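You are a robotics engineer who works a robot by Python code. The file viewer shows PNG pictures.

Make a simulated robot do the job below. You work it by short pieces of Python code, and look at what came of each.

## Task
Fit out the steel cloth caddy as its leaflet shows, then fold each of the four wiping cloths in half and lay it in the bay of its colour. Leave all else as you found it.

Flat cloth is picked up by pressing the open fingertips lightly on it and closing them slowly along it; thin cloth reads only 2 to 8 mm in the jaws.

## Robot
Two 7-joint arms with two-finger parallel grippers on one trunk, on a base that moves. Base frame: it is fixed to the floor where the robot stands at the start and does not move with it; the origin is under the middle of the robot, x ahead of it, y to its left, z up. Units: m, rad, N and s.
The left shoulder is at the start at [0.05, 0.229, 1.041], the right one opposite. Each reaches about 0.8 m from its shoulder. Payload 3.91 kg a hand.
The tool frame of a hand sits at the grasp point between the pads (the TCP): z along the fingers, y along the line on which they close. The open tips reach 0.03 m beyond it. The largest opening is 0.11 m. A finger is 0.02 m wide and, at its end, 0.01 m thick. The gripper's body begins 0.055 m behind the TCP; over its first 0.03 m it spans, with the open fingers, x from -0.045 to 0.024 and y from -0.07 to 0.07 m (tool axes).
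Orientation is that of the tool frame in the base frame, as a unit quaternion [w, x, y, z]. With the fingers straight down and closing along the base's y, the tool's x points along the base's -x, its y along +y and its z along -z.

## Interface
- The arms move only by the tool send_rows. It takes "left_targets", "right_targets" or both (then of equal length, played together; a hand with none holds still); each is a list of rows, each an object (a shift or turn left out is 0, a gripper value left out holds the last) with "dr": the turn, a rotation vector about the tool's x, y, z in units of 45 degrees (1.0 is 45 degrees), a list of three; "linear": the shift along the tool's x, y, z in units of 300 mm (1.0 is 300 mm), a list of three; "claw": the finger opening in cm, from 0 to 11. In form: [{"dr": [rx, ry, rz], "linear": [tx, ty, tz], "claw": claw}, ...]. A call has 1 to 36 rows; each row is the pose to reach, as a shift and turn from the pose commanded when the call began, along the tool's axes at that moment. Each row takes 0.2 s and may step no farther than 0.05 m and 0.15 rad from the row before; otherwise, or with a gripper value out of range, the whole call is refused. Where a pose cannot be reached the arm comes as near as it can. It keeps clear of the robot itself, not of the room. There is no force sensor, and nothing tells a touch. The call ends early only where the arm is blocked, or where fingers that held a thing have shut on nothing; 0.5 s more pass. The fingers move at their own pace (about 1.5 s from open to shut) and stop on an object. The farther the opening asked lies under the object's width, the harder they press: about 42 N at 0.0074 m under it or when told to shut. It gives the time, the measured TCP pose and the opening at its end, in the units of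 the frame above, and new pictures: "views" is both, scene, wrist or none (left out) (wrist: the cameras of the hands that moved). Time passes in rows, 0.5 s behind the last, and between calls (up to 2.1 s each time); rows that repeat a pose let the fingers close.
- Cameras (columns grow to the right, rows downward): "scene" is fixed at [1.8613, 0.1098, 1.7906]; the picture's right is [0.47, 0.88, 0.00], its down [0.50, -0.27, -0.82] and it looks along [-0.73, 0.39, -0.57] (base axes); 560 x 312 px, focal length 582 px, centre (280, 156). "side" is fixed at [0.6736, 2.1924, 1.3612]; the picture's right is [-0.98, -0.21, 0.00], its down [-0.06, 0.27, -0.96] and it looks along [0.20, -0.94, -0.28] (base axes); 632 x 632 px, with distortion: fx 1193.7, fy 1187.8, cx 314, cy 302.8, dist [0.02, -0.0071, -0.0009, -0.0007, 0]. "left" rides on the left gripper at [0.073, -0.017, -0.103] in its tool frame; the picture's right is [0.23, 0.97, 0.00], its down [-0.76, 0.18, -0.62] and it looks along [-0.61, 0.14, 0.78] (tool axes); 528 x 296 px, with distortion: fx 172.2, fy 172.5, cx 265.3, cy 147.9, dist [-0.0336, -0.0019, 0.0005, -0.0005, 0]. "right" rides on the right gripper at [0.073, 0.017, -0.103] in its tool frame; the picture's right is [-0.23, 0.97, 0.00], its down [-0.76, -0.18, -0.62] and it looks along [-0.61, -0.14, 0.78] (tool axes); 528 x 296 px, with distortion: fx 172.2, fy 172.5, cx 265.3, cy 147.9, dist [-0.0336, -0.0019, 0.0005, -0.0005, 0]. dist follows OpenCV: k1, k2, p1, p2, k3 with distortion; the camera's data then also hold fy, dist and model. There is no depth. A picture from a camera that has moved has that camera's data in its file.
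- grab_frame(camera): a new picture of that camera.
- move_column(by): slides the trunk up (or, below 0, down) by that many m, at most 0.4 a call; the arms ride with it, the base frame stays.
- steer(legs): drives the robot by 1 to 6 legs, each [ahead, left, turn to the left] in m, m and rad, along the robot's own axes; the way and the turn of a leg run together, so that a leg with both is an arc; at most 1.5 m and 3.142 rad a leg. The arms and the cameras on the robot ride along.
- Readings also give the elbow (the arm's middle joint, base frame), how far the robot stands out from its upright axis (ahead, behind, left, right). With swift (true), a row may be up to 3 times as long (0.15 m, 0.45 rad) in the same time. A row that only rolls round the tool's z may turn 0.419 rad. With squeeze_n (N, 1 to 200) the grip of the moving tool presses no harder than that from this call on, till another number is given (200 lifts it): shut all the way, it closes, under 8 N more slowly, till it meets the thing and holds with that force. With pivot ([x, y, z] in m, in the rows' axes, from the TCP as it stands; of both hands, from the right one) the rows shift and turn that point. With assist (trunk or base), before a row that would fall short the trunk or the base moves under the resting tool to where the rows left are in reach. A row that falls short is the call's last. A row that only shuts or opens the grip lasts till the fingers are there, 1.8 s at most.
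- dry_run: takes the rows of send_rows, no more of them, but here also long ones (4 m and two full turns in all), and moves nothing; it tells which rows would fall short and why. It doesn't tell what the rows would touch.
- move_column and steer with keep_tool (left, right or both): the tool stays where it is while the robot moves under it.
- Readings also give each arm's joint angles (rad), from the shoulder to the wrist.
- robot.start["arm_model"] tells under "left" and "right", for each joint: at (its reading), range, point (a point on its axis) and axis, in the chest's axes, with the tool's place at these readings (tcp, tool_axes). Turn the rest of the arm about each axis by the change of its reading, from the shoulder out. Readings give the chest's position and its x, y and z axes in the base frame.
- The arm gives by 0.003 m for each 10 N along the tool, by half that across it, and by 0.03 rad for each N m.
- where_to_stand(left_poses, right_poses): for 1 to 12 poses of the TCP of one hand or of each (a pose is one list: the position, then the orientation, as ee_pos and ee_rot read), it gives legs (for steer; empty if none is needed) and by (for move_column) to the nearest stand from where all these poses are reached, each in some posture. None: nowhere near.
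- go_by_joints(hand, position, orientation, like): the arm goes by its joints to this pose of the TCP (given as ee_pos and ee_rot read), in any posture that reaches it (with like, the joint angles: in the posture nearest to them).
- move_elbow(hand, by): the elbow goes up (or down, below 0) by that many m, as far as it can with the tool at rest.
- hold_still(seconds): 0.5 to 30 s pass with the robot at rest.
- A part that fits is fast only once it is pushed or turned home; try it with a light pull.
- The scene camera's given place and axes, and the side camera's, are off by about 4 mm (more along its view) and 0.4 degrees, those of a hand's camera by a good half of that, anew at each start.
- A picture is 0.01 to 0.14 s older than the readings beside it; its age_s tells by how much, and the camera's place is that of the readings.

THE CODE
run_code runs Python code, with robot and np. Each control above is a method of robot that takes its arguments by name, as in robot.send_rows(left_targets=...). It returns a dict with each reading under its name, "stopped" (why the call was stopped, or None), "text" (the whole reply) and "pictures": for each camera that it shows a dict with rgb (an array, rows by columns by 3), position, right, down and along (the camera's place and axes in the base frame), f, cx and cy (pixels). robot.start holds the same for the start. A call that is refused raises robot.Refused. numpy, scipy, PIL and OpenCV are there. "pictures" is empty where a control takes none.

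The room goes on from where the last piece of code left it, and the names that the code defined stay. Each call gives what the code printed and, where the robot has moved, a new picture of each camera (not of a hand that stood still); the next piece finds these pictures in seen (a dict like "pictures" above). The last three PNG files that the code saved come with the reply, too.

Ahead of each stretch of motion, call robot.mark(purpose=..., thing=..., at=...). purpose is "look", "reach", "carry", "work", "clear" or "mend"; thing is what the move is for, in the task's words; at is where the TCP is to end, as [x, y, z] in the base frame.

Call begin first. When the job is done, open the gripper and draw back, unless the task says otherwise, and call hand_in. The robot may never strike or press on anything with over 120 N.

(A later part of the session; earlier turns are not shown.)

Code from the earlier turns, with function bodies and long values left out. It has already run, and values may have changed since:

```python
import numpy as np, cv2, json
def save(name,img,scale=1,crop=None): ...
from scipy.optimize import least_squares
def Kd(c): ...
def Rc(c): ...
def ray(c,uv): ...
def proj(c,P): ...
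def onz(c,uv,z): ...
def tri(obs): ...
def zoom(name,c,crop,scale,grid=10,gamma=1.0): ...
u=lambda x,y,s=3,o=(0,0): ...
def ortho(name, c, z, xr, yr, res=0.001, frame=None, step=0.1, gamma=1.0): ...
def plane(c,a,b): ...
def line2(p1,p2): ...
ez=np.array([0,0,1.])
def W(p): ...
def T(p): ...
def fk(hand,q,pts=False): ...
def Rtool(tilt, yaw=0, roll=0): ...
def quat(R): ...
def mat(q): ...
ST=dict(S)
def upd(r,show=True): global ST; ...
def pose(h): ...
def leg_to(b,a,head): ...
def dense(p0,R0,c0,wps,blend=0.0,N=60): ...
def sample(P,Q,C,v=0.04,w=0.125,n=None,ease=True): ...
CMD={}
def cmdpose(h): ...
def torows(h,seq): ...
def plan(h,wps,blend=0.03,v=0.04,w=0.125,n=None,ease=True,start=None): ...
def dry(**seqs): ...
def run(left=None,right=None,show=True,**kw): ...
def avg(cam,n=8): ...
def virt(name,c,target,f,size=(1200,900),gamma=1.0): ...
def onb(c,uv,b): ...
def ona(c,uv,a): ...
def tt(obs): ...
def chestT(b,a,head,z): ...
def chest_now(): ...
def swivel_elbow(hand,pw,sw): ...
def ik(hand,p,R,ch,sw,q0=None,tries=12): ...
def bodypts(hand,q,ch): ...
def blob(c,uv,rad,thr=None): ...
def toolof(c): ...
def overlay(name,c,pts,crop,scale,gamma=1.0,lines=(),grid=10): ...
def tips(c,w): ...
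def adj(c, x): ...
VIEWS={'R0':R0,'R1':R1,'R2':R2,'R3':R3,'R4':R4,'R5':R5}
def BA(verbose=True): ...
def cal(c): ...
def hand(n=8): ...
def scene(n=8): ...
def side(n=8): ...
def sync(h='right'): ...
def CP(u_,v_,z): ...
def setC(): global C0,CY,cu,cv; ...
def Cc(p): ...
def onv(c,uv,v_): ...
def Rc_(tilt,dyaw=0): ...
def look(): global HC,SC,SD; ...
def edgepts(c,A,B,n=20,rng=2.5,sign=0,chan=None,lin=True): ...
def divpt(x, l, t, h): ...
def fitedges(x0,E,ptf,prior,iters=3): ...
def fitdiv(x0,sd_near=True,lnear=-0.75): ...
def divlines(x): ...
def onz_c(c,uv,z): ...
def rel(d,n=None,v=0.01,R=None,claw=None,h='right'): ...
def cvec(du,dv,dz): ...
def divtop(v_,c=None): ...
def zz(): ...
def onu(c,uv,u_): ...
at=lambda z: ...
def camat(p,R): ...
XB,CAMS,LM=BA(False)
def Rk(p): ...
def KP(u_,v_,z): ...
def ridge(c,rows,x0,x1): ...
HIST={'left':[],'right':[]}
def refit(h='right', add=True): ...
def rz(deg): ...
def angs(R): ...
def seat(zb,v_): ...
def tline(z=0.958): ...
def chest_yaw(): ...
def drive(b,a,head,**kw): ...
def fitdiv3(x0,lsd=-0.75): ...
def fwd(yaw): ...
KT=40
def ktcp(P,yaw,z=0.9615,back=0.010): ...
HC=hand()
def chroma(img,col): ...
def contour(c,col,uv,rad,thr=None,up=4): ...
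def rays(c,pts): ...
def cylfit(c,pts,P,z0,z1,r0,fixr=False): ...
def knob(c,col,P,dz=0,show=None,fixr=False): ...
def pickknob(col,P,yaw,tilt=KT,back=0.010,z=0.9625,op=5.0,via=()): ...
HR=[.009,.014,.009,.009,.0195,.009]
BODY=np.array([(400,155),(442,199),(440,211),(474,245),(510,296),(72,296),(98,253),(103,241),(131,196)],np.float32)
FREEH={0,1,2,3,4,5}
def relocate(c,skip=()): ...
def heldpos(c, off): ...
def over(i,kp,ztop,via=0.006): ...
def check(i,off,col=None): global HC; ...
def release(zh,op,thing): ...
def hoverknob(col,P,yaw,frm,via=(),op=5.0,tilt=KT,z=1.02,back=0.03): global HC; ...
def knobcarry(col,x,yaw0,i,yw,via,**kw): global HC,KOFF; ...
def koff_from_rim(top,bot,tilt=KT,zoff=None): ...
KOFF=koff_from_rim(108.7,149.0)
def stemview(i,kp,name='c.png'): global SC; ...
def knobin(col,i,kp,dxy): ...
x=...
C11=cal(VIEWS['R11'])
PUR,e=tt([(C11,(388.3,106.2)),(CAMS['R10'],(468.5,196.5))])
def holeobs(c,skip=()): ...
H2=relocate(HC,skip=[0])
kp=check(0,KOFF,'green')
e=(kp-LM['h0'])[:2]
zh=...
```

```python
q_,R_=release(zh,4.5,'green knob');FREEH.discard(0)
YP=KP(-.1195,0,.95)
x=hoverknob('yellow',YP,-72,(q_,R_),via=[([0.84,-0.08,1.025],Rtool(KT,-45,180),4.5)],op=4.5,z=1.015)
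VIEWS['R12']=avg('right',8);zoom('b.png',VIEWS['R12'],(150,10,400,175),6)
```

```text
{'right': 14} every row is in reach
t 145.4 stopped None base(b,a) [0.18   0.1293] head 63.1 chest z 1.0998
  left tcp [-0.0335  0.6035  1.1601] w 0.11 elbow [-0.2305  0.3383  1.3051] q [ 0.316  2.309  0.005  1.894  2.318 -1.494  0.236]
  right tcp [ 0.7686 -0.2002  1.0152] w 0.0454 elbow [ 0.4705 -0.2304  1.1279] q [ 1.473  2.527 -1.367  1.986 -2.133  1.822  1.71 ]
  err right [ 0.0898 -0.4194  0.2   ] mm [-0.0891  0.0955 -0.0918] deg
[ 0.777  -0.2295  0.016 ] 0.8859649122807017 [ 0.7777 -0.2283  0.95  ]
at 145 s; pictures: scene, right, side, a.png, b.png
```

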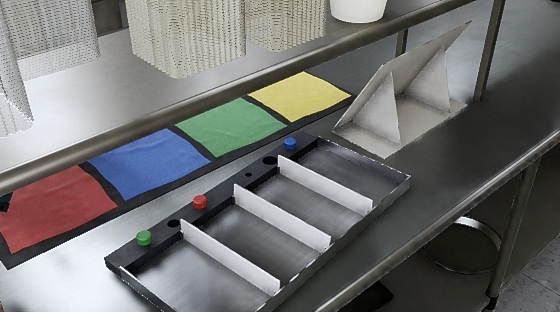

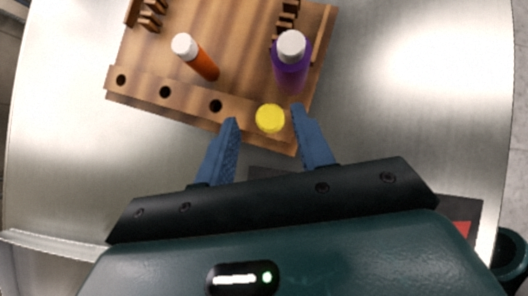

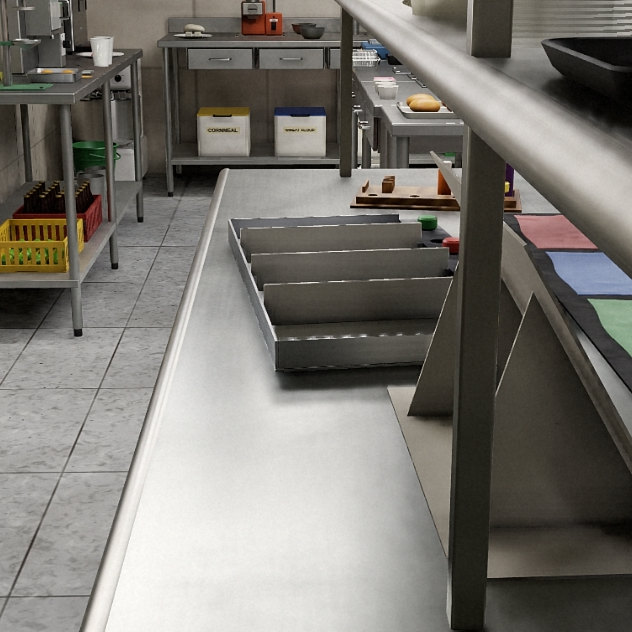

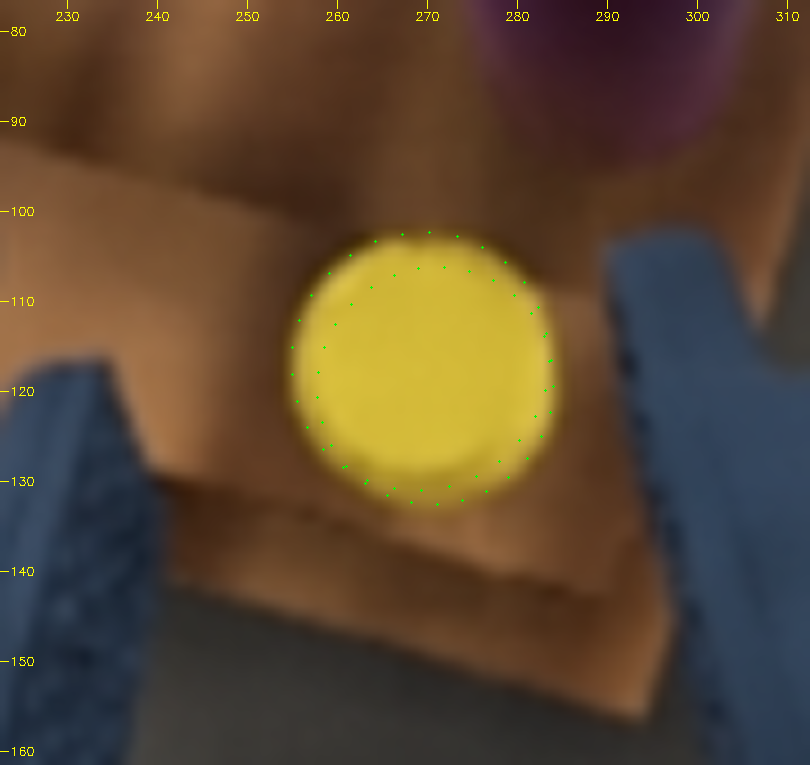

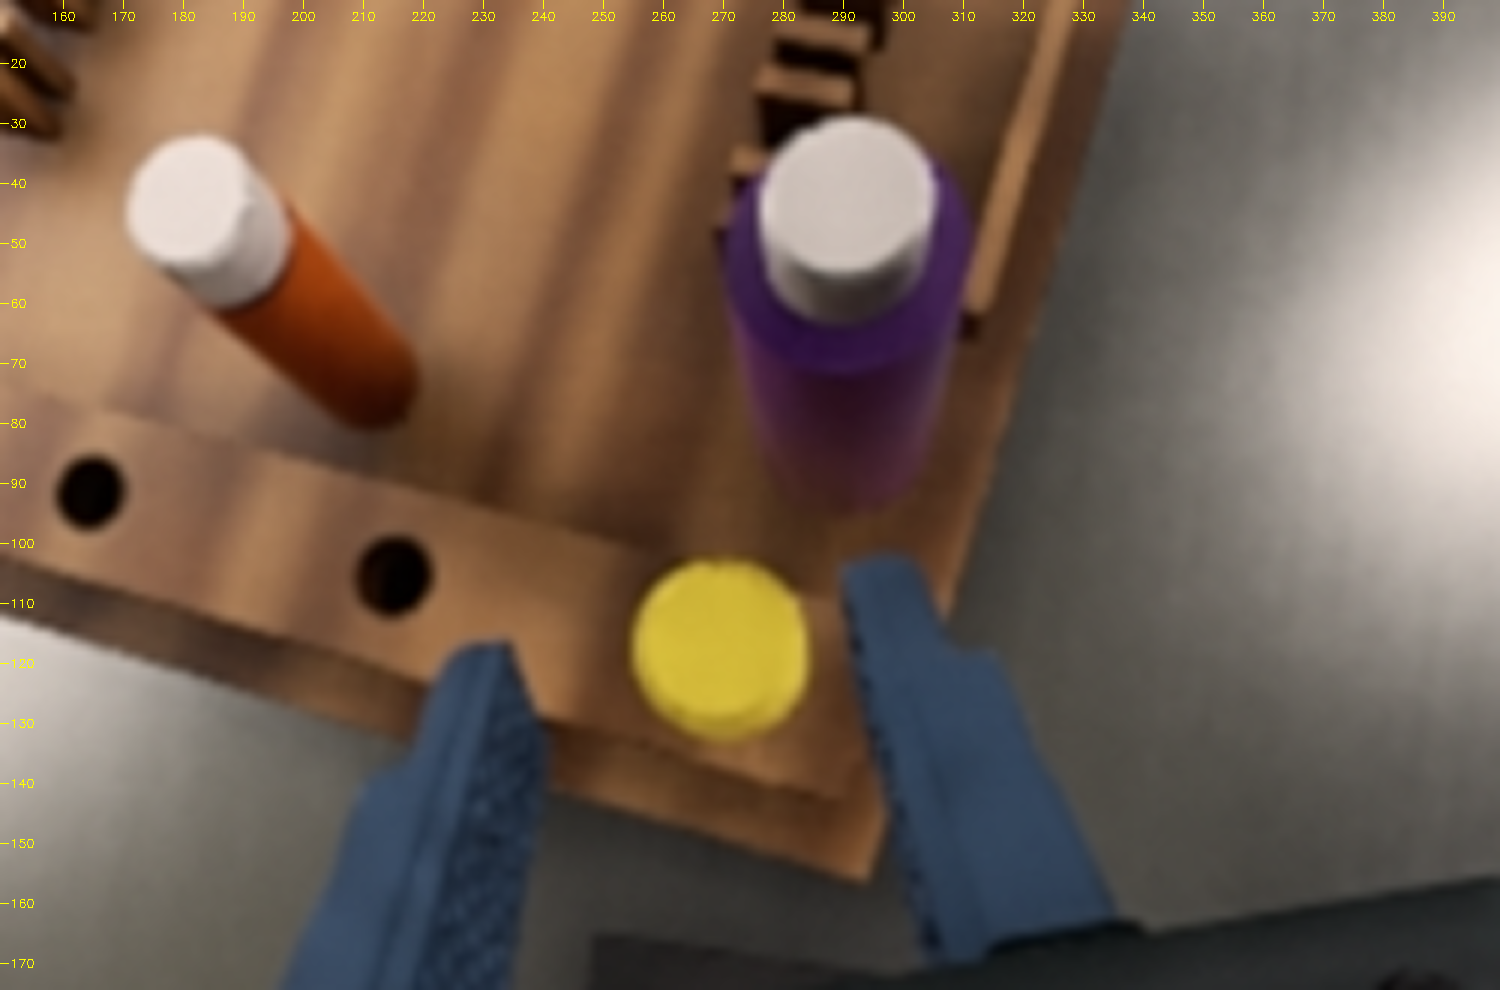

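```python
C12=cal(VIEWS['R12'])
PUR,e=tt([(C11,(388.3,106.2)),(CAMS['R10'],(468.5,196.5)),(C12,(290.7,41.7))]);print('purple top',PUR,e)
ORA,e=tt([(C11,(271,61)),(CAMS['R10'],(419.8,90)),(C12,(181.2,42.7))]);print('orange top',ORA,e)
print('clear',(PUR-np.r_[x[:2],0])@fwd(-72))
kp=knobcarry('yellow',x,-72,3,15,[([0.80,-0.12,1.028],Rtool(KT,-50,180),0),([0.84,0.15,1.028],Rtool(KT,-5,180),0)],op=4.4)
```

```text
purple top [ 0.7607 -0.2863  0.9921] [0.0006, 0.001, 0.0009]
orange top [ 0.8745 -0.2907  0.9768] [0.0006, 0.0009, 0.0008]
clear 0.0489310657403705
grip 0.0302 None [ 0.0002 -0.0008 -0.0004] [1.511, 2.545, -1.548, 1.948, -2.218, 1.677, 1.738] [ 0.4648 -0.2331  1.1149]
knob top in tool [-0.0006 -0.0001  0.0149] 0.7452229299363057
{'right': 19} every row is in reach
t 151.6 stopped None base(b,a) [0.18   0.1293] head 63.1 chest z 1.0997
  left tcp [-0.0336  0.6034  1.1602] w 0.11 elbow [-0.2303  0.3381  1.3041] q [ 0.316  2.311  0.005  1.894  2.318 -1.494  0.236]
  right tcp [0.8594 0.3908 1.0056] w 0.0302 elbow [0.7146 0.0673 1.083 ] q [ 1.396  1.176 -1.18   1.635 -2.288  1.569  1.201]
  err right [-0.1308 -0.6067  0.6   ] mm [-0.1169  0.0604  0.1216] deg
holes [1, 4] shift mm [-1.1 -0.9 -1.3] res 0.04
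knob top [0.8667 0.3927 0.9922] hole predicted [265.7591 101.6315]
at 152 s; pictures: scene, right, side, b.png
```

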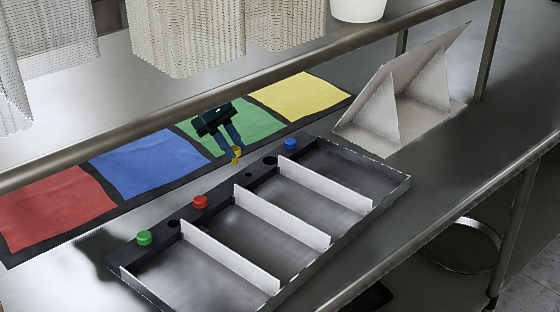

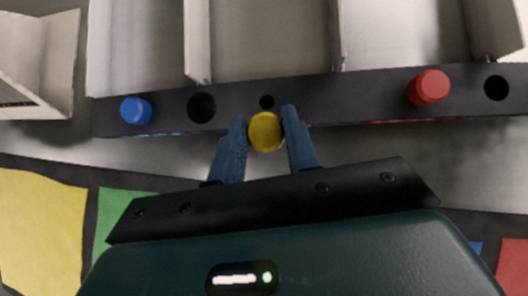

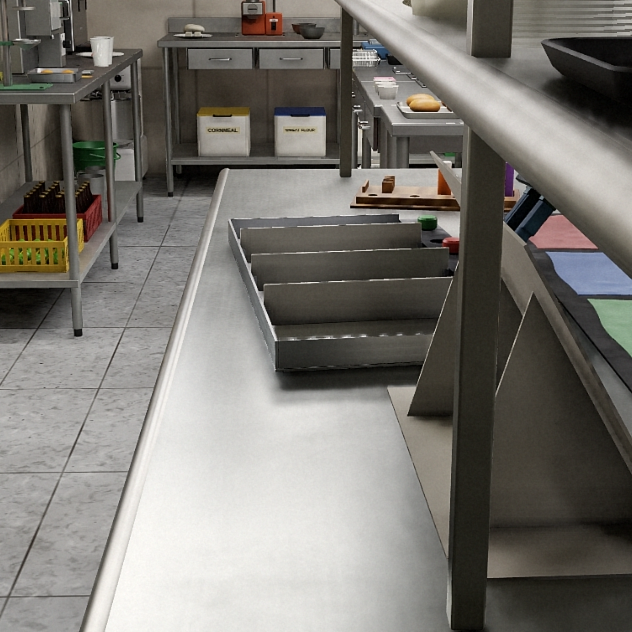

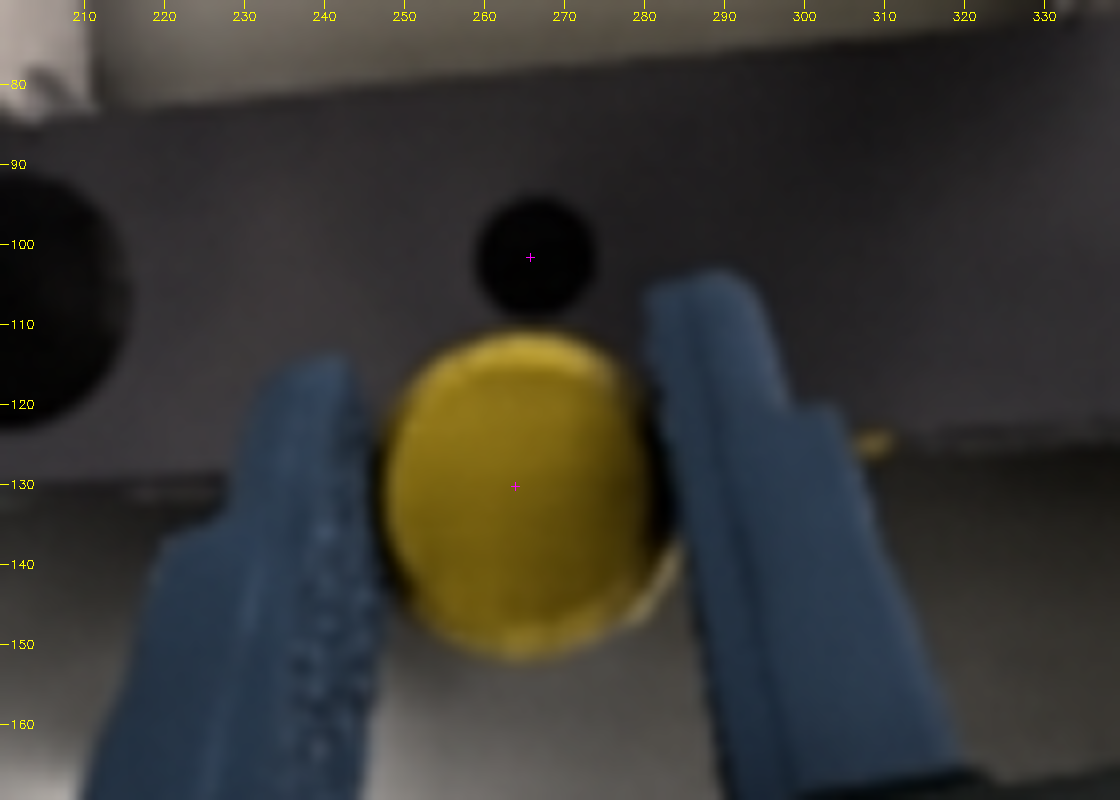

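```python
K2=koff_from_rim(110.6,151.8,zoff=KOFF@(Rtool(KT,0,180).T@ez));print(KOFF,K2);KOFF=(KOFF+2*K2)/3
H2=relocate(HC,skip=[3]);kp=heldpos(H2,KOFF);dh=np.r_[(T(onz(H2,(266.3,101.6),0.9298))-LM['h3'])[:2],0];print(kp,dh)
r=run(right=over(3,kp-dh,0.9765),show=False);kp=check(3,KOFF,'yellow');stemview(3,kp)
e=(kp-LM['h3']-dh)[:2];zh=None;print(e)
if np.abs(e).max()<0.0012: zh=knobin('yellow',3,kp,-e*0.8)
```

```text
[-0.0006 -0.0001  0.0149] [-0.0011  0.      0.0145]
holes [1, 4] shift mm [-1.1 -0.9 -1.3] res 0.04
[0.8663 0.3925 0.9922] [ 0.0001 -0.0006  0.    ]
Traceback (most recent call last):
  File "code65", line 4, in <module>
    r=run(right=over(3,kp-dh,0.9765),show=False);kp=check(3,KOFF,'yellow');stemview(3,kp)
                                                    ~~~~~^^^^^^^^^^^^^^^^^
  File "code54", line 7, in check
    HC=hand();H2=relocate(HC,skip=[i]);kp=heldpos(H2,off);e=kp-LM['h%d'%i]
                 ~~~~~~~~^^^^^^^^^^^^^
  File "code53", line 15, in relocate
    ob=holeobs(c,skip);P=W(np.array([LM['h%d'%i] for i,_ in ob]));U=np.array([b for _,b in ob])
                         ~^^^^^^^^^^^^^^^^^^^^^^^^^^^^^^^^^^^^^^^
  File "code4", line 5, in W
    def W(p): return np.asarray(p,float)@RT.T      # table (b,a,z) -> base
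                     ~~~~~~~~~~~~~~~~~~~^~~~~
ValueError: matmul: Input operand 1 has a mismatch in its core dimension 0, with gufunc signature (n?,k),(k,m?)->(n?,m?) (size 3 is different from 0)
at 153 s; pictures: scene, right, side
```

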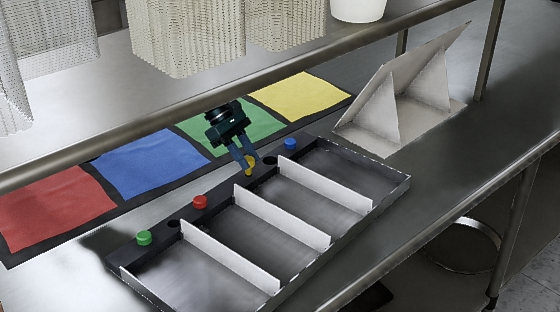

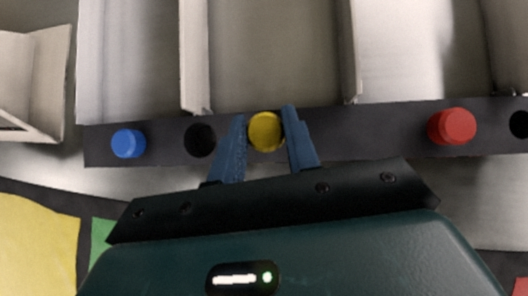

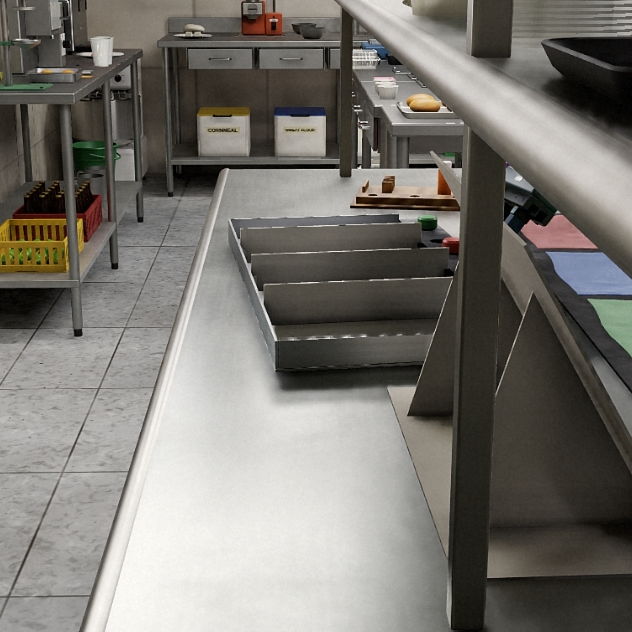

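```python
LASTSH=np.array([-0.0011,-0.0003,-0.001])
def relocate(c,skip=()):
    global LASTSH
    ob=holeobs(c,skip)
    if not ob:
        c2=dict(c);c2['position']=c['position']+W(LASTSH);return c2
    P=W(np.array([LM['h%d'%i] for i,_ in ob]));U=np.array([b for _,b in ob])
    x=least_squares(lambda x:np.r_[((proj(adj(c,x),P)-U)/0.2).ravel(),x/([.002]*3+[.003]*3)],np.zeros(6),loss='soft_l1',x_scale=1e-3).x
    c2=adj(c,x);LASTSH=T(c2['position']-c['position']);print('holes',[i for i,_ in ob],'shift mm',(LASTSH*1000).round(1),'res',np.abs(proj(c2,P)-U).max().round(2));return c2
kp=check(3,KOFF,'yellow');stemview(3,kp)
H2=relocate(HC,skip=[3]);th=np.linspace(0,6.283,30)
overlay('b.png',H2,[],(170,90,340,180),8,0.7,[(a,a) for a in W(LM['h4']+0.0195*np.c_[np.cos(th),np.sin(th),0*th])])
```

```text
image fit [-0.1086 -0.0186]
offset mm [0.3 0.2] top z 0.9765 (0.9894, 0.9896)
at 153 s; pictures: c.png, b.png
```

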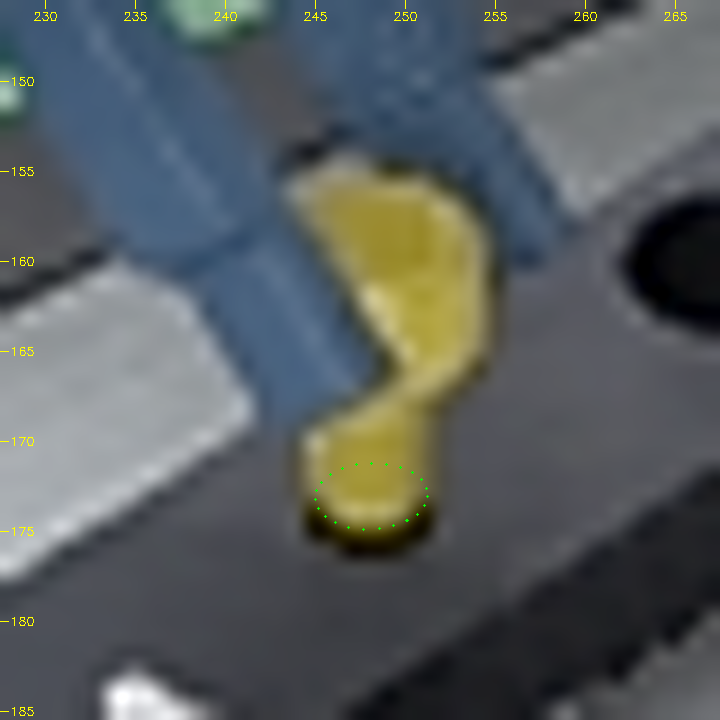

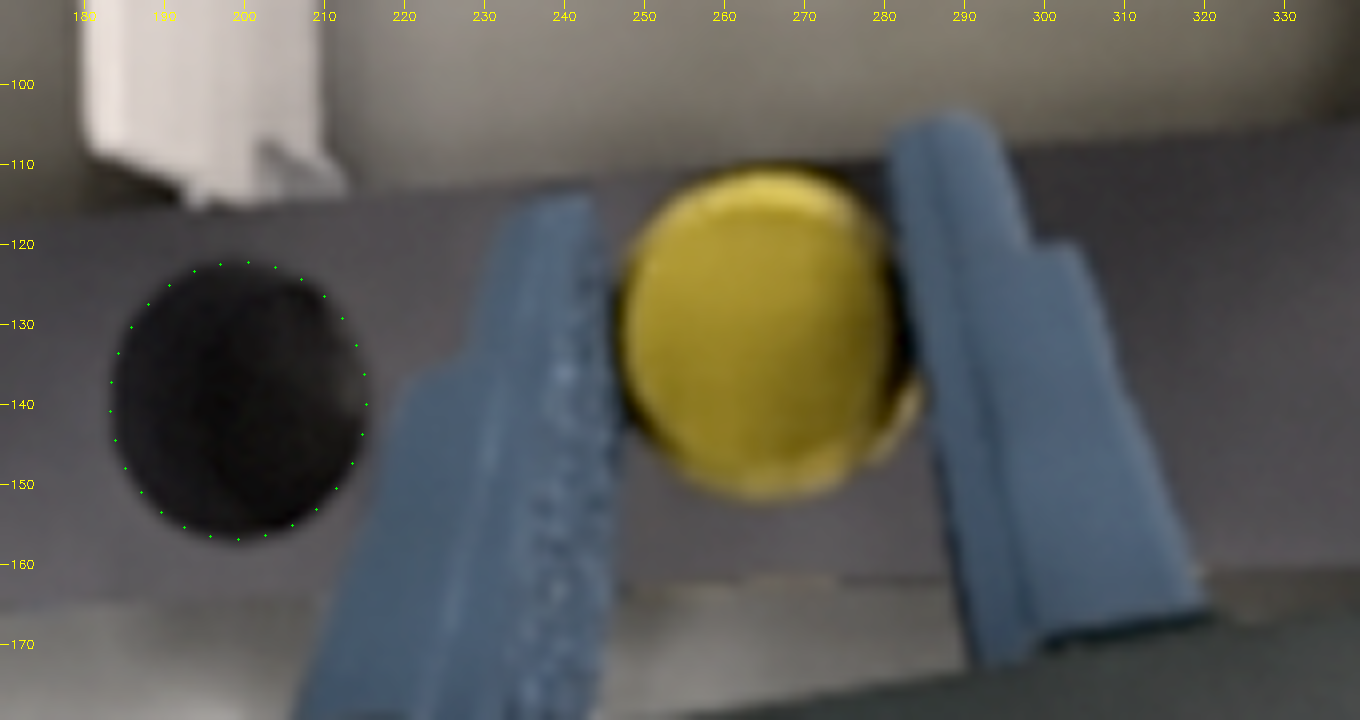

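```python
zh=knobin('yellow',3,kp,[-0.0002,-0.0001])
if zh:
    q_,R_=release(zh,5.6,'yellow knob');FREEH.discard(3)
    hov=ktcp(PUR,-58,1.025,0.055);robot.mark(purpose='reach',thing='purple bottle',at=W(hov).tolist())
    s=plan('right',[(q_+[0,0,0.06],R_,5.6),([0.82,0.05,1.03],Rtool(KT,-20,180),5.6),(hov,Rtool(KT,-58,180),5.6)],blend=0.02)
    dry(right=s);r=run(right=s);refit();HC=hand();SC=scene()
    def bottle(c,col,P,z0,z1,r0,show='a.png',seed=0.02):
        uv=proj(c,W([P[0],P[1],z0+seed]))[0];pts=contour(c,col,uv,70,thr=0.5);x,q=cylfit(c,pts,P,z0,z1,r0)
        th=np.linspace(0,6.283,30);circ=[W([x[0]+x[2]*np.cos(t),x[1]+x[2]*np.sin(t),z]) for t in th for z in(z0,z1)]
        overlay(show,c,[],(int(uv[0])-60,max(0,int(uv[1])-70),int(uv[0])+60,int(uv[1])+45),8,lines=[(a,a) for a in circ]);return x,q
    print(bottle(HC,'purple',PUR,0.9045,0.979,0.0175,seed=0.005),PUR)
    zoom('c.png',SC,(120,120,320,260),7,10,0.8)
```

```text
(0.9809, 0.9801)
pressed (0.9636, 0.9556) top 0.9507076954728347 None
{'right': 20} every row is in reach
t 162.7 stopped None base(b,a) [0.18   0.1293] head 63.1 chest z 1.0992
  left tcp [-0.0338  0.6034  1.1601] w 0.11 elbow [-0.2303  0.338   1.3041] q [ 0.316  2.309  0.005  1.892  2.318 -1.494  0.236]
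  right tcp [ 0.7318 -0.2389  1.0242] w 0.0563 elbow [ 0.435  -0.2209  0.9981] q [-1.157  0.475  1.892  2.087 -2.429  1.958  1.058]
  err right [ 0.222   0.8013 -0.8   ] mm [0.0822 0.0759 0.3431] deg
(array([ 0.763, -0.287,  0.017]), 0.3317757009345794) [ 0.7607 -0.2863  0.9921]
at 163 s; pictures: scene, right, side, a.png, c.png
```

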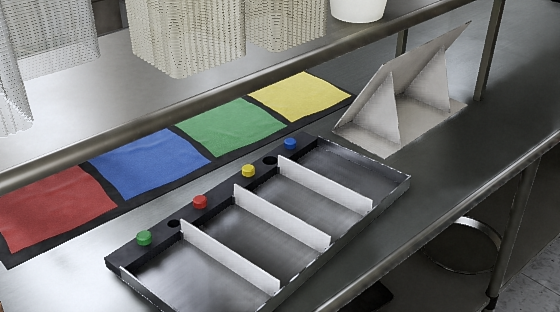

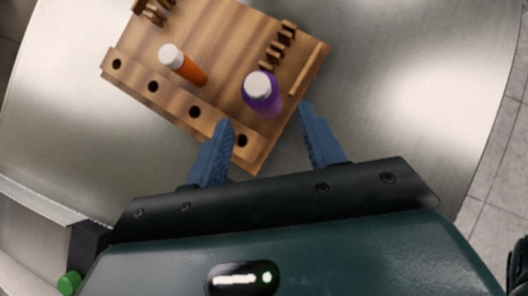

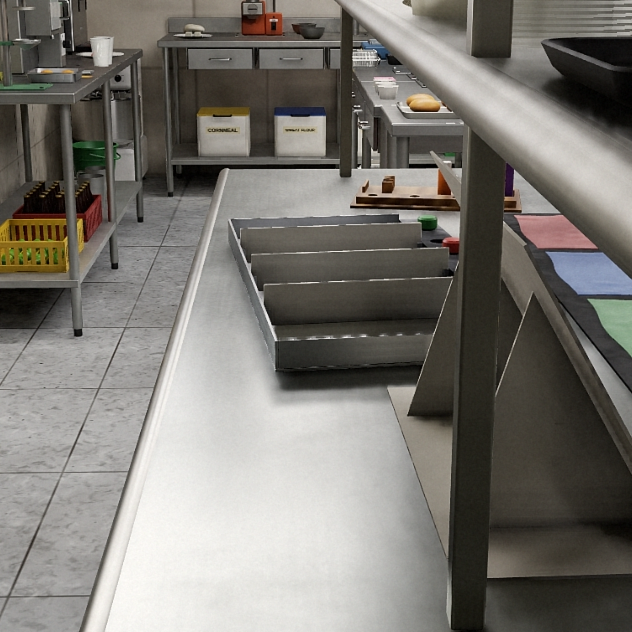

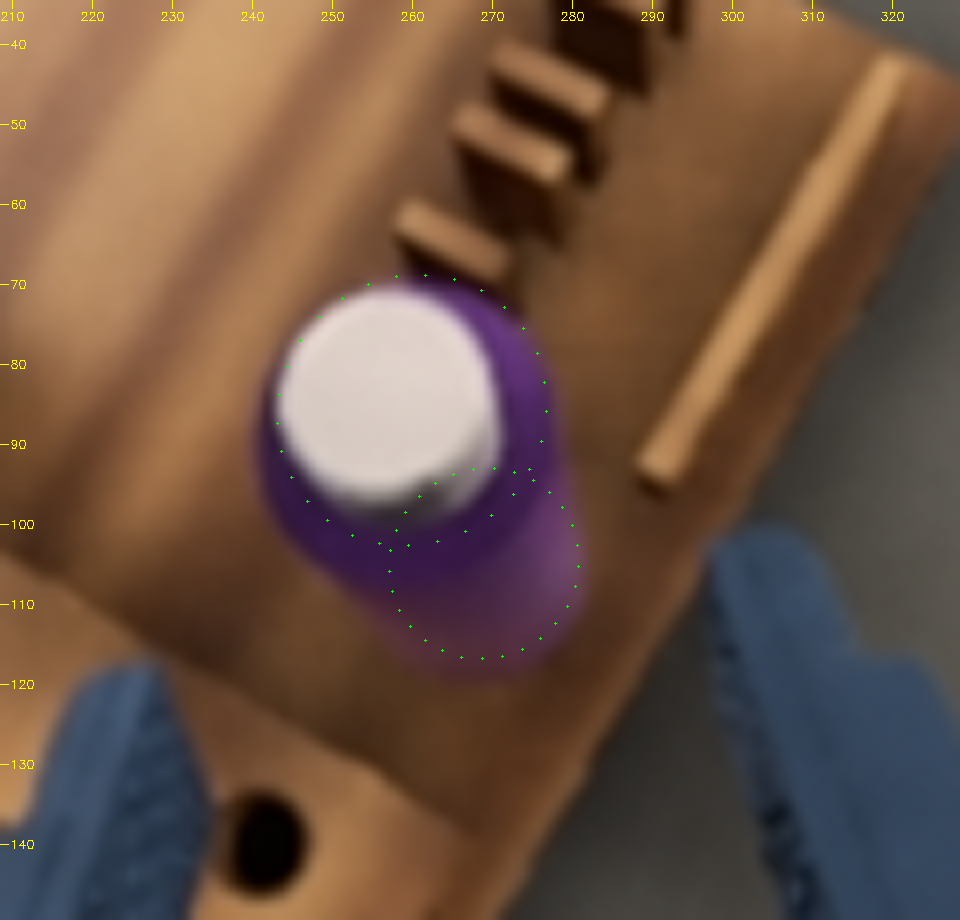

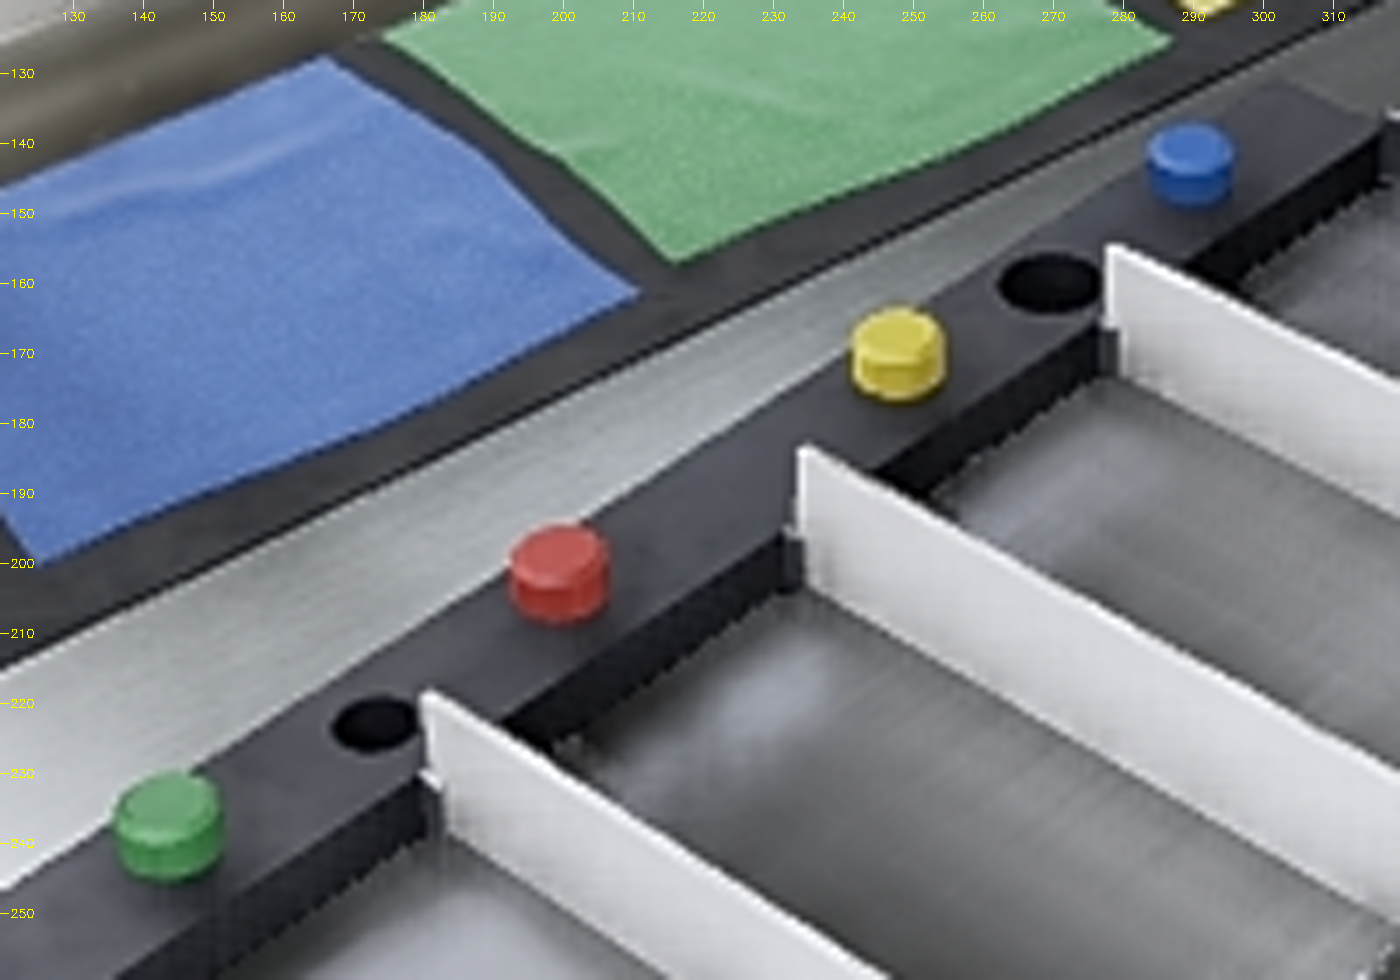

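```python
P=T(onz(HC,(256.3,83.7),0.992));print(P,PUR, 'base',T(onz(HC,(268,106.5),0.9045)))
g=ktcp(P,-58,0.982,0.010);Rg=Rtool(KT,-58,180)
s=plan('right',[(g+[0,0,0.012]-0.012*fwd(-58),Rg,5.6),(g,Rg,5.6)],blend=0.012,v=0.02)
r=dry(right=s)
ch=chest_now();q=np.array(ST['right_joint angles'])
for sw in(50,60,70,80): print(sw,ik('right',W(g),Rg,ch,sw,q0=q))
for sw in(50,70,90,110,120): print(sw,ik('right',W(g),Rg,ch,sw,q0=np.array([1.5,2.5,-1.5,1.9,-2.2,1.7,1.7])))
```

```text
[ 0.7628 -0.284   0.992 ] [ 0.7607 -0.2863  0.9921] base [ 0.7634 -0.2845  0.9045]
{'right': 5} every row is in reach
50 ([array([-1.0051,  0.4767,  1.8052,  1.9373, -2.6051,  1.8321,  0.9141])], array([ 0.445 , -0.2034,  0.9602]), np.float64(0.37854043764338985))
60 ([array([-1.1519,  0.4473,  1.7736,  1.9374, -2.488 ,  1.7542,  1.0318])], array([ 0.4276, -0.2201,  0.9944]), np.float64(0.37854043764338985))
70 ([array([-1.1519,  0.4451,  1.7744,  1.9389, -2.4871,  1.753 ,  1.0311])], array([ 0.414 , -0.2318,  1.0322]), np.float64(0.37854043764338985))
80 ([array([-1.1519,  0.4448,  1.7753,  1.939 , -2.4864,  1.7531,  1.0303])], array([ 0.4047, -0.2381,  1.0725]), np.float64(0.37854043764338985))
50 ([array([ 2.2999,  2.5656, -1.2949,  1.8855, -2.7621,  1.9423,  0.7584])], array([ 0.445 , -0.2034,  0.9602]), np.float64(0.37854043764338985))
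70 ([array([ 2.08  ,  2.5656, -1.3293,  1.845 , -2.5778,  1.8799,  0.9479])], array([ 0.414 , -0.2318,  1.0322]), np.float64(0.37854043764338985))
90 ([array([ 1.788 ,  2.5656, -1.3966,  1.8047, -2.3591,  1.7388,  1.1761])], array([ 0.4   , -0.2389,  1.114 ]), np.float64(0.37854043764338985))
110 ([array([ 1.2478,  2.5656, -1.5566,  1.7825, -2.0469,  1.3333,  1.5107])], array([ 0.4046, -0.2239,  1.1959]), np.float64(0.37854043764338985))
120 ([array([ 0.8748,  2.5656, -1.6737,  1.802 , -1.8934,  0.9687,  1.6838])], array([ 0.4138, -0.2085,  1.2336]), np.float64(0.37854043764338985))
at 163 s; pictures: scene, side
```

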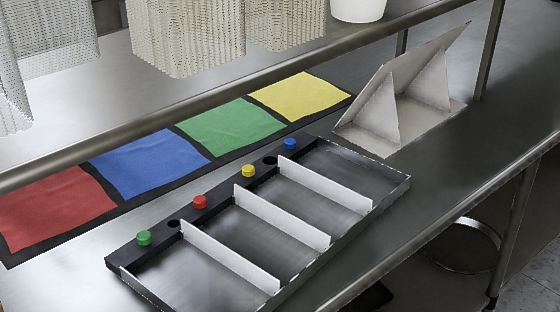

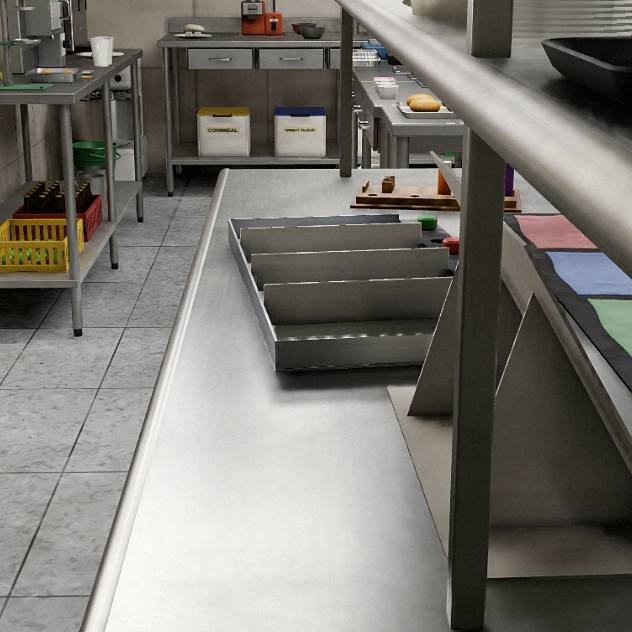

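```python
robot.mark(purpose='reach',thing='purple bottle',at=W(g).tolist())
s.append((s[-1][0],s[-1][1],0.0));r=run(right=s,squeeze_n=18)
c=avg('right',6);HG=cal(c);pg,Rgm=toolof(c);zoom('a.png',HG,(210,60,330,175),8)
assert 0.03<ST['right_gripper_width']<0.04
robot.mark(purpose='carry',thing='purple bottle',at=W(ktcp(LM['h4'],20,0.984)).tolist())
s=plan('right',[(g+[0,0,0.06],Rg,0),([0.84,-0.05,1.045],Rtool(KT,-25,180),0)],blend=0.02)
dry(right=s);r=run(right=s);refit()
```

```text
t 166.0 stopped None base(b,a) [0.18   0.1293] head 63.1 chest z 1.0993
  left tcp [-0.0338  0.6034  1.1603] w 0.11 elbow [-0.2303  0.338   1.3041] q [ 0.316  2.309  0.005  1.892  2.318 -1.494  0.236]
  right tcp [ 0.7573 -0.2753  0.9823] w 0.0361 elbow [ 0.4334 -0.2134  0.9801] q [-1.096  0.457  1.787  1.939 -2.529  1.785  0.984]
  err right [-0.2115  0.2212  0.3   ] mm [-0.059  -0.0035  0.1814] deg
{'right': 9} every row is in reach
t 168.9 stopped None base(b,a) [0.18   0.1293] head 63.1 chest z 1.1
  left tcp [-0.0337  0.6033  1.1603] w 0.11 elbow [-0.2303  0.338   1.3049] q [ 0.316  2.309  0.005  1.894  2.316 -1.494  0.237]
  right tcp [ 0.8398 -0.0509  1.045 ] w 0.0361 elbow [ 0.5674 -0.1772  1.011 ] q [-1.019  0.915  1.688  2.072 -2.344  1.932  0.983]
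  err right [-0.1766 -0.8654  0.    ] mm [0.0515 0.2871 0.0821] deg
at 169 s; pictures: scene, right, side, a.png
```

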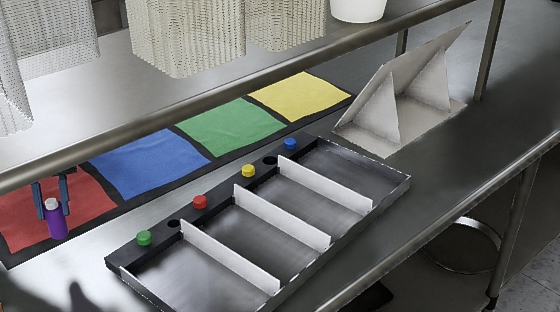

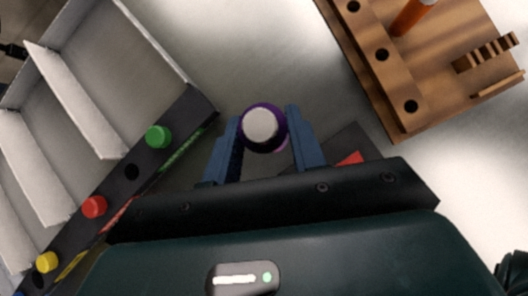

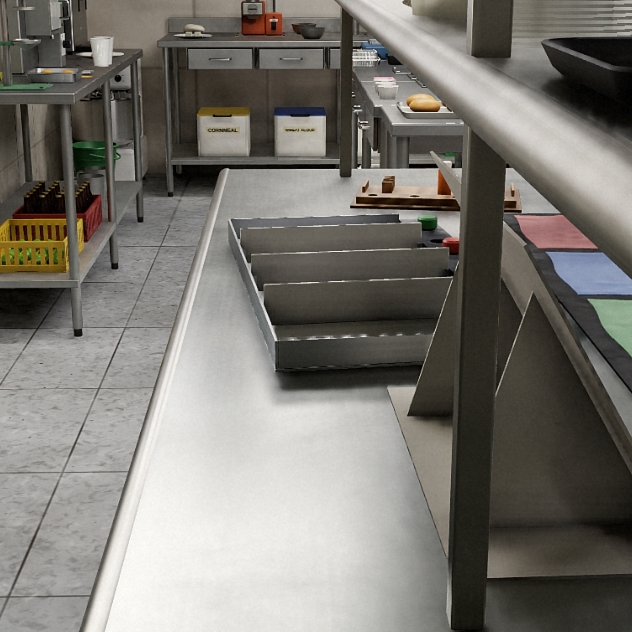

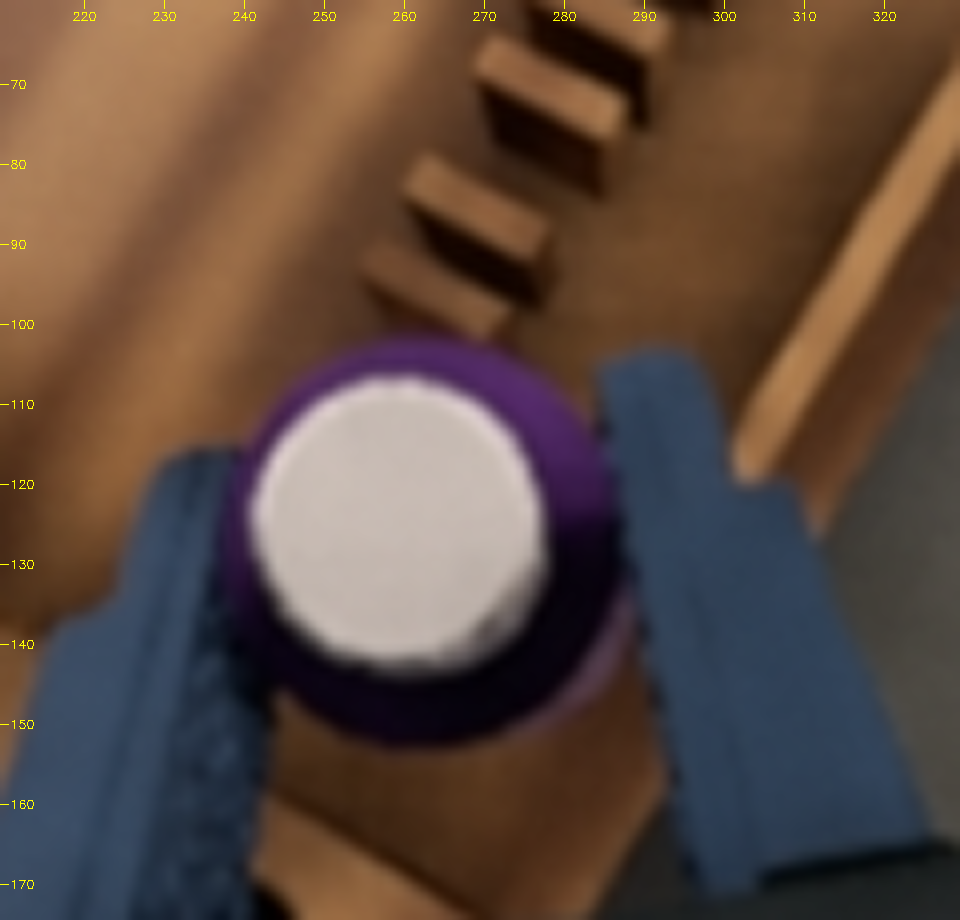

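```python
cap=T(onz(HG,(258.9,124.3),0.992));sh=T(onz(HG,(262.2,127.2),0.979));print(cap,sh)
BOFF=(W(np.r_[(cap[:2]+sh[:2])/2,0.9045])-pg)@Rgm;print('bottle base in tool',BOFF)
s=plan('right',[([0.86,0.24,1.04],Rtool(KT,8,180),0)])
dry(right=s);r=run(right=s);refit()
```

```text
[ 0.7627 -0.284   0.992 ] [ 0.7625 -0.2838  0.979 ]
bottle base in tool [-0.0418  0.0002  0.0662]
{'right': 9} every row is in reach
t 171.1 stopped None base(b,a) [0.18   0.1293] head 63.1 chest z 1.099
  left tcp [-0.0337  0.6034  1.1603] w 0.11 elbow [-0.2304  0.3381  1.3038] q [ 0.316  2.311  0.007  1.89   2.318 -1.496  0.236]
  right tcp [0.8601 0.2405 1.04  ] w 0.0361 elbow [ 0.686  -0.0584  1.0972] q [-0.843  1.534  1.148  1.937 -2.154  1.641  1.189]
  err right [0.0924 0.4861 0.    ] mm [-0.2491  0.0448 -0.0584] deg
at 171 s; pictures: scene, right, side
```

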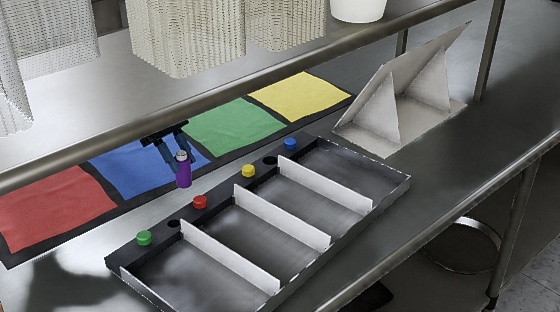

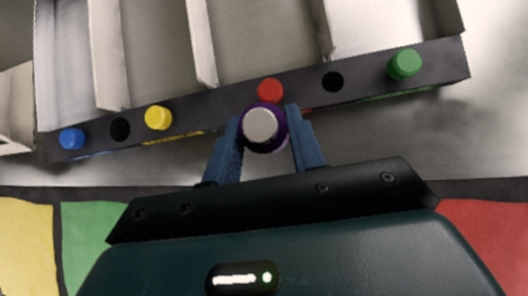

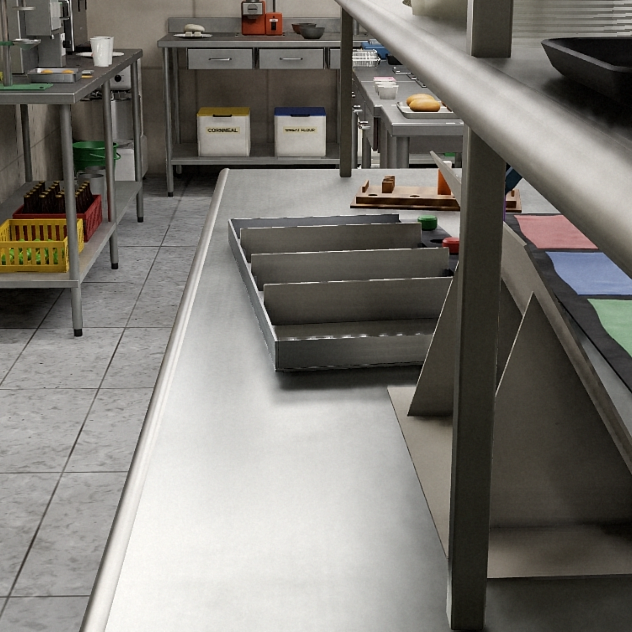

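```python
ch=chest_now();q0=np.array(ST['right_joint angles']);p0,R0_=pose('right')
for tgt,Rt in [([0.86,0.24,1.04],Rtool(KT,8,180)),([0.857,0.265,1.045],Rtool(KT,10,180))]:
  for sw in(74,78):
    sols,el,D=ik('right',W(tgt),Rt,ch,sw,q0=np.array([1.5,1.5,-1.2,1.93,-2.15,1.64,1.19]));q1=sols[0];print(tgt,sw,q1,el)
    B=[bodypts('right',q0+t*(q1-q0),ch) for t in np.linspace(0,1,9)]
    print('   tcp',np.min([b['tcp'] for b in B],0),np.max([b['tcp'] for b in B],0),'wr z',max(b['wr'][2] for b in B),'el',min(b['el'][2] for b in B))
```

```text
[0.86, 0.24, 1.04] 74 [ 2.9084  1.6469 -2.5656  1.942  -2.1915  1.6776  1.1583] [ 0.6877 -0.0537  1.0797]
   tcp [0.8569 0.2278 1.0398] [0.8659 0.2514 1.0594] wr z 1.198941270153453 el 1.0827316558719007
[0.86, 0.24, 1.04] 78 [ 2.3667  1.6138 -2.0572  1.9405 -2.1588  1.6406  1.1853] [ 0.686  -0.0589  1.0955]
   tcp [0.8556 0.2393 1.0398] [0.8611 0.2539 1.0509] wr z 1.1931843308919834 el 1.0955405163256466
[0.857, 0.265, 1.045] 74 [ 0.6586  1.478  -0.302   1.9071 -2.1998  1.6941  1.1502] [ 0.6958 -0.034   1.0832]
   tcp [0.8571 0.2393 1.0372] [0.8619 0.265  1.045 ] wr z 1.1905843502463491 el 1.0821143166790756
[0.857, 0.265, 1.045] 78 [ 1.0792  1.5274 -0.7635  1.9072 -2.1573  1.6466  1.1834] [ 0.6943 -0.0394  1.0988]
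   tcp [0.8568 0.2405 1.0365] [0.86  0.265 1.045] wr z 1.1905850246323055 el 1.0926677492015422
at 171 s; pictures: none, as the robot has not moved
```

```python
tgt,Rt=[0.857,0.265,1.045],Rtool(KT,10,180)
for sw in(80,81,82,83):
    sols,el,D=ik('right',W(tgt),Rt,ch,sw,q0=np.array([1.5,1.5,-1.2,1.93,-2.15,1.64,1.19]));q1=sols[0];print(sw,q1,el)
    if q1[0]>1.45: break
B=[bodypts('right',q0+t*(q1-q0),ch) for t in np.linspace(0,1,9)];print(np.min([b['tcp'] for b in B],0),np.max([b['tcp'] for b in B],0))
r=upd(robot.go_by_joints(hand='right',position=W(tgt).tolist(),orientation=[float(x) for x in quat(Rt)],like=q1.tolist()))
CMD['right']=(W(tgt),Rt);HIST['right']=[];refit()
if ST['right_joint angles'][0]>0.8:
    Rt=Rtool(KT,20,180);tgt=ktcp(LM['h4'],20,1.03,0.06)
    s=plan('right',[(tgt+[0,-0.04,0.008],Rt,0),(tgt,Rt,0)],blend=0.02);dry(right=s);r=run(right=s);refit()
    HC=hand();H2=relocate(HC,skip=[4]);th=np.linspace(0,6.283,30)
    overlay('b.png',H2,[heldposW:=W(heldpos(H2,BOFF))],(200,55,340,170),8,0.7,[(a,a) for a in W(LM['h4']+0.0195*np.c_[np.cos(th),np.sin(th),0*th])]);print(T(heldposW))
```

```text
80 [ 1.7737  1.5403 -1.4784  1.9072 -2.1368  1.6224  1.1991] [ 0.6933 -0.0416  1.1067]
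[0.8546 0.2405 1.035 ] [0.86   0.2659 1.045 ]
t 176.9 stopped None base(b,a) [0.18   0.1293] head 63.1 chest z 1.097
  left tcp [-0.0337  0.6034  1.1603] w 0.11 elbow [-0.2286  0.3366  1.304 ] q [ 0.314  2.321  0.005  1.885  2.328 -1.494  0.229]
  right tcp [0.8568 0.2652 1.0452] w 0.0361 elbow [ 0.6927 -0.0425  1.1058] q [-1.168  1.599  1.466  1.908 -2.129  1.616  1.194]
at 177 s; pictures: scene, right, side
```

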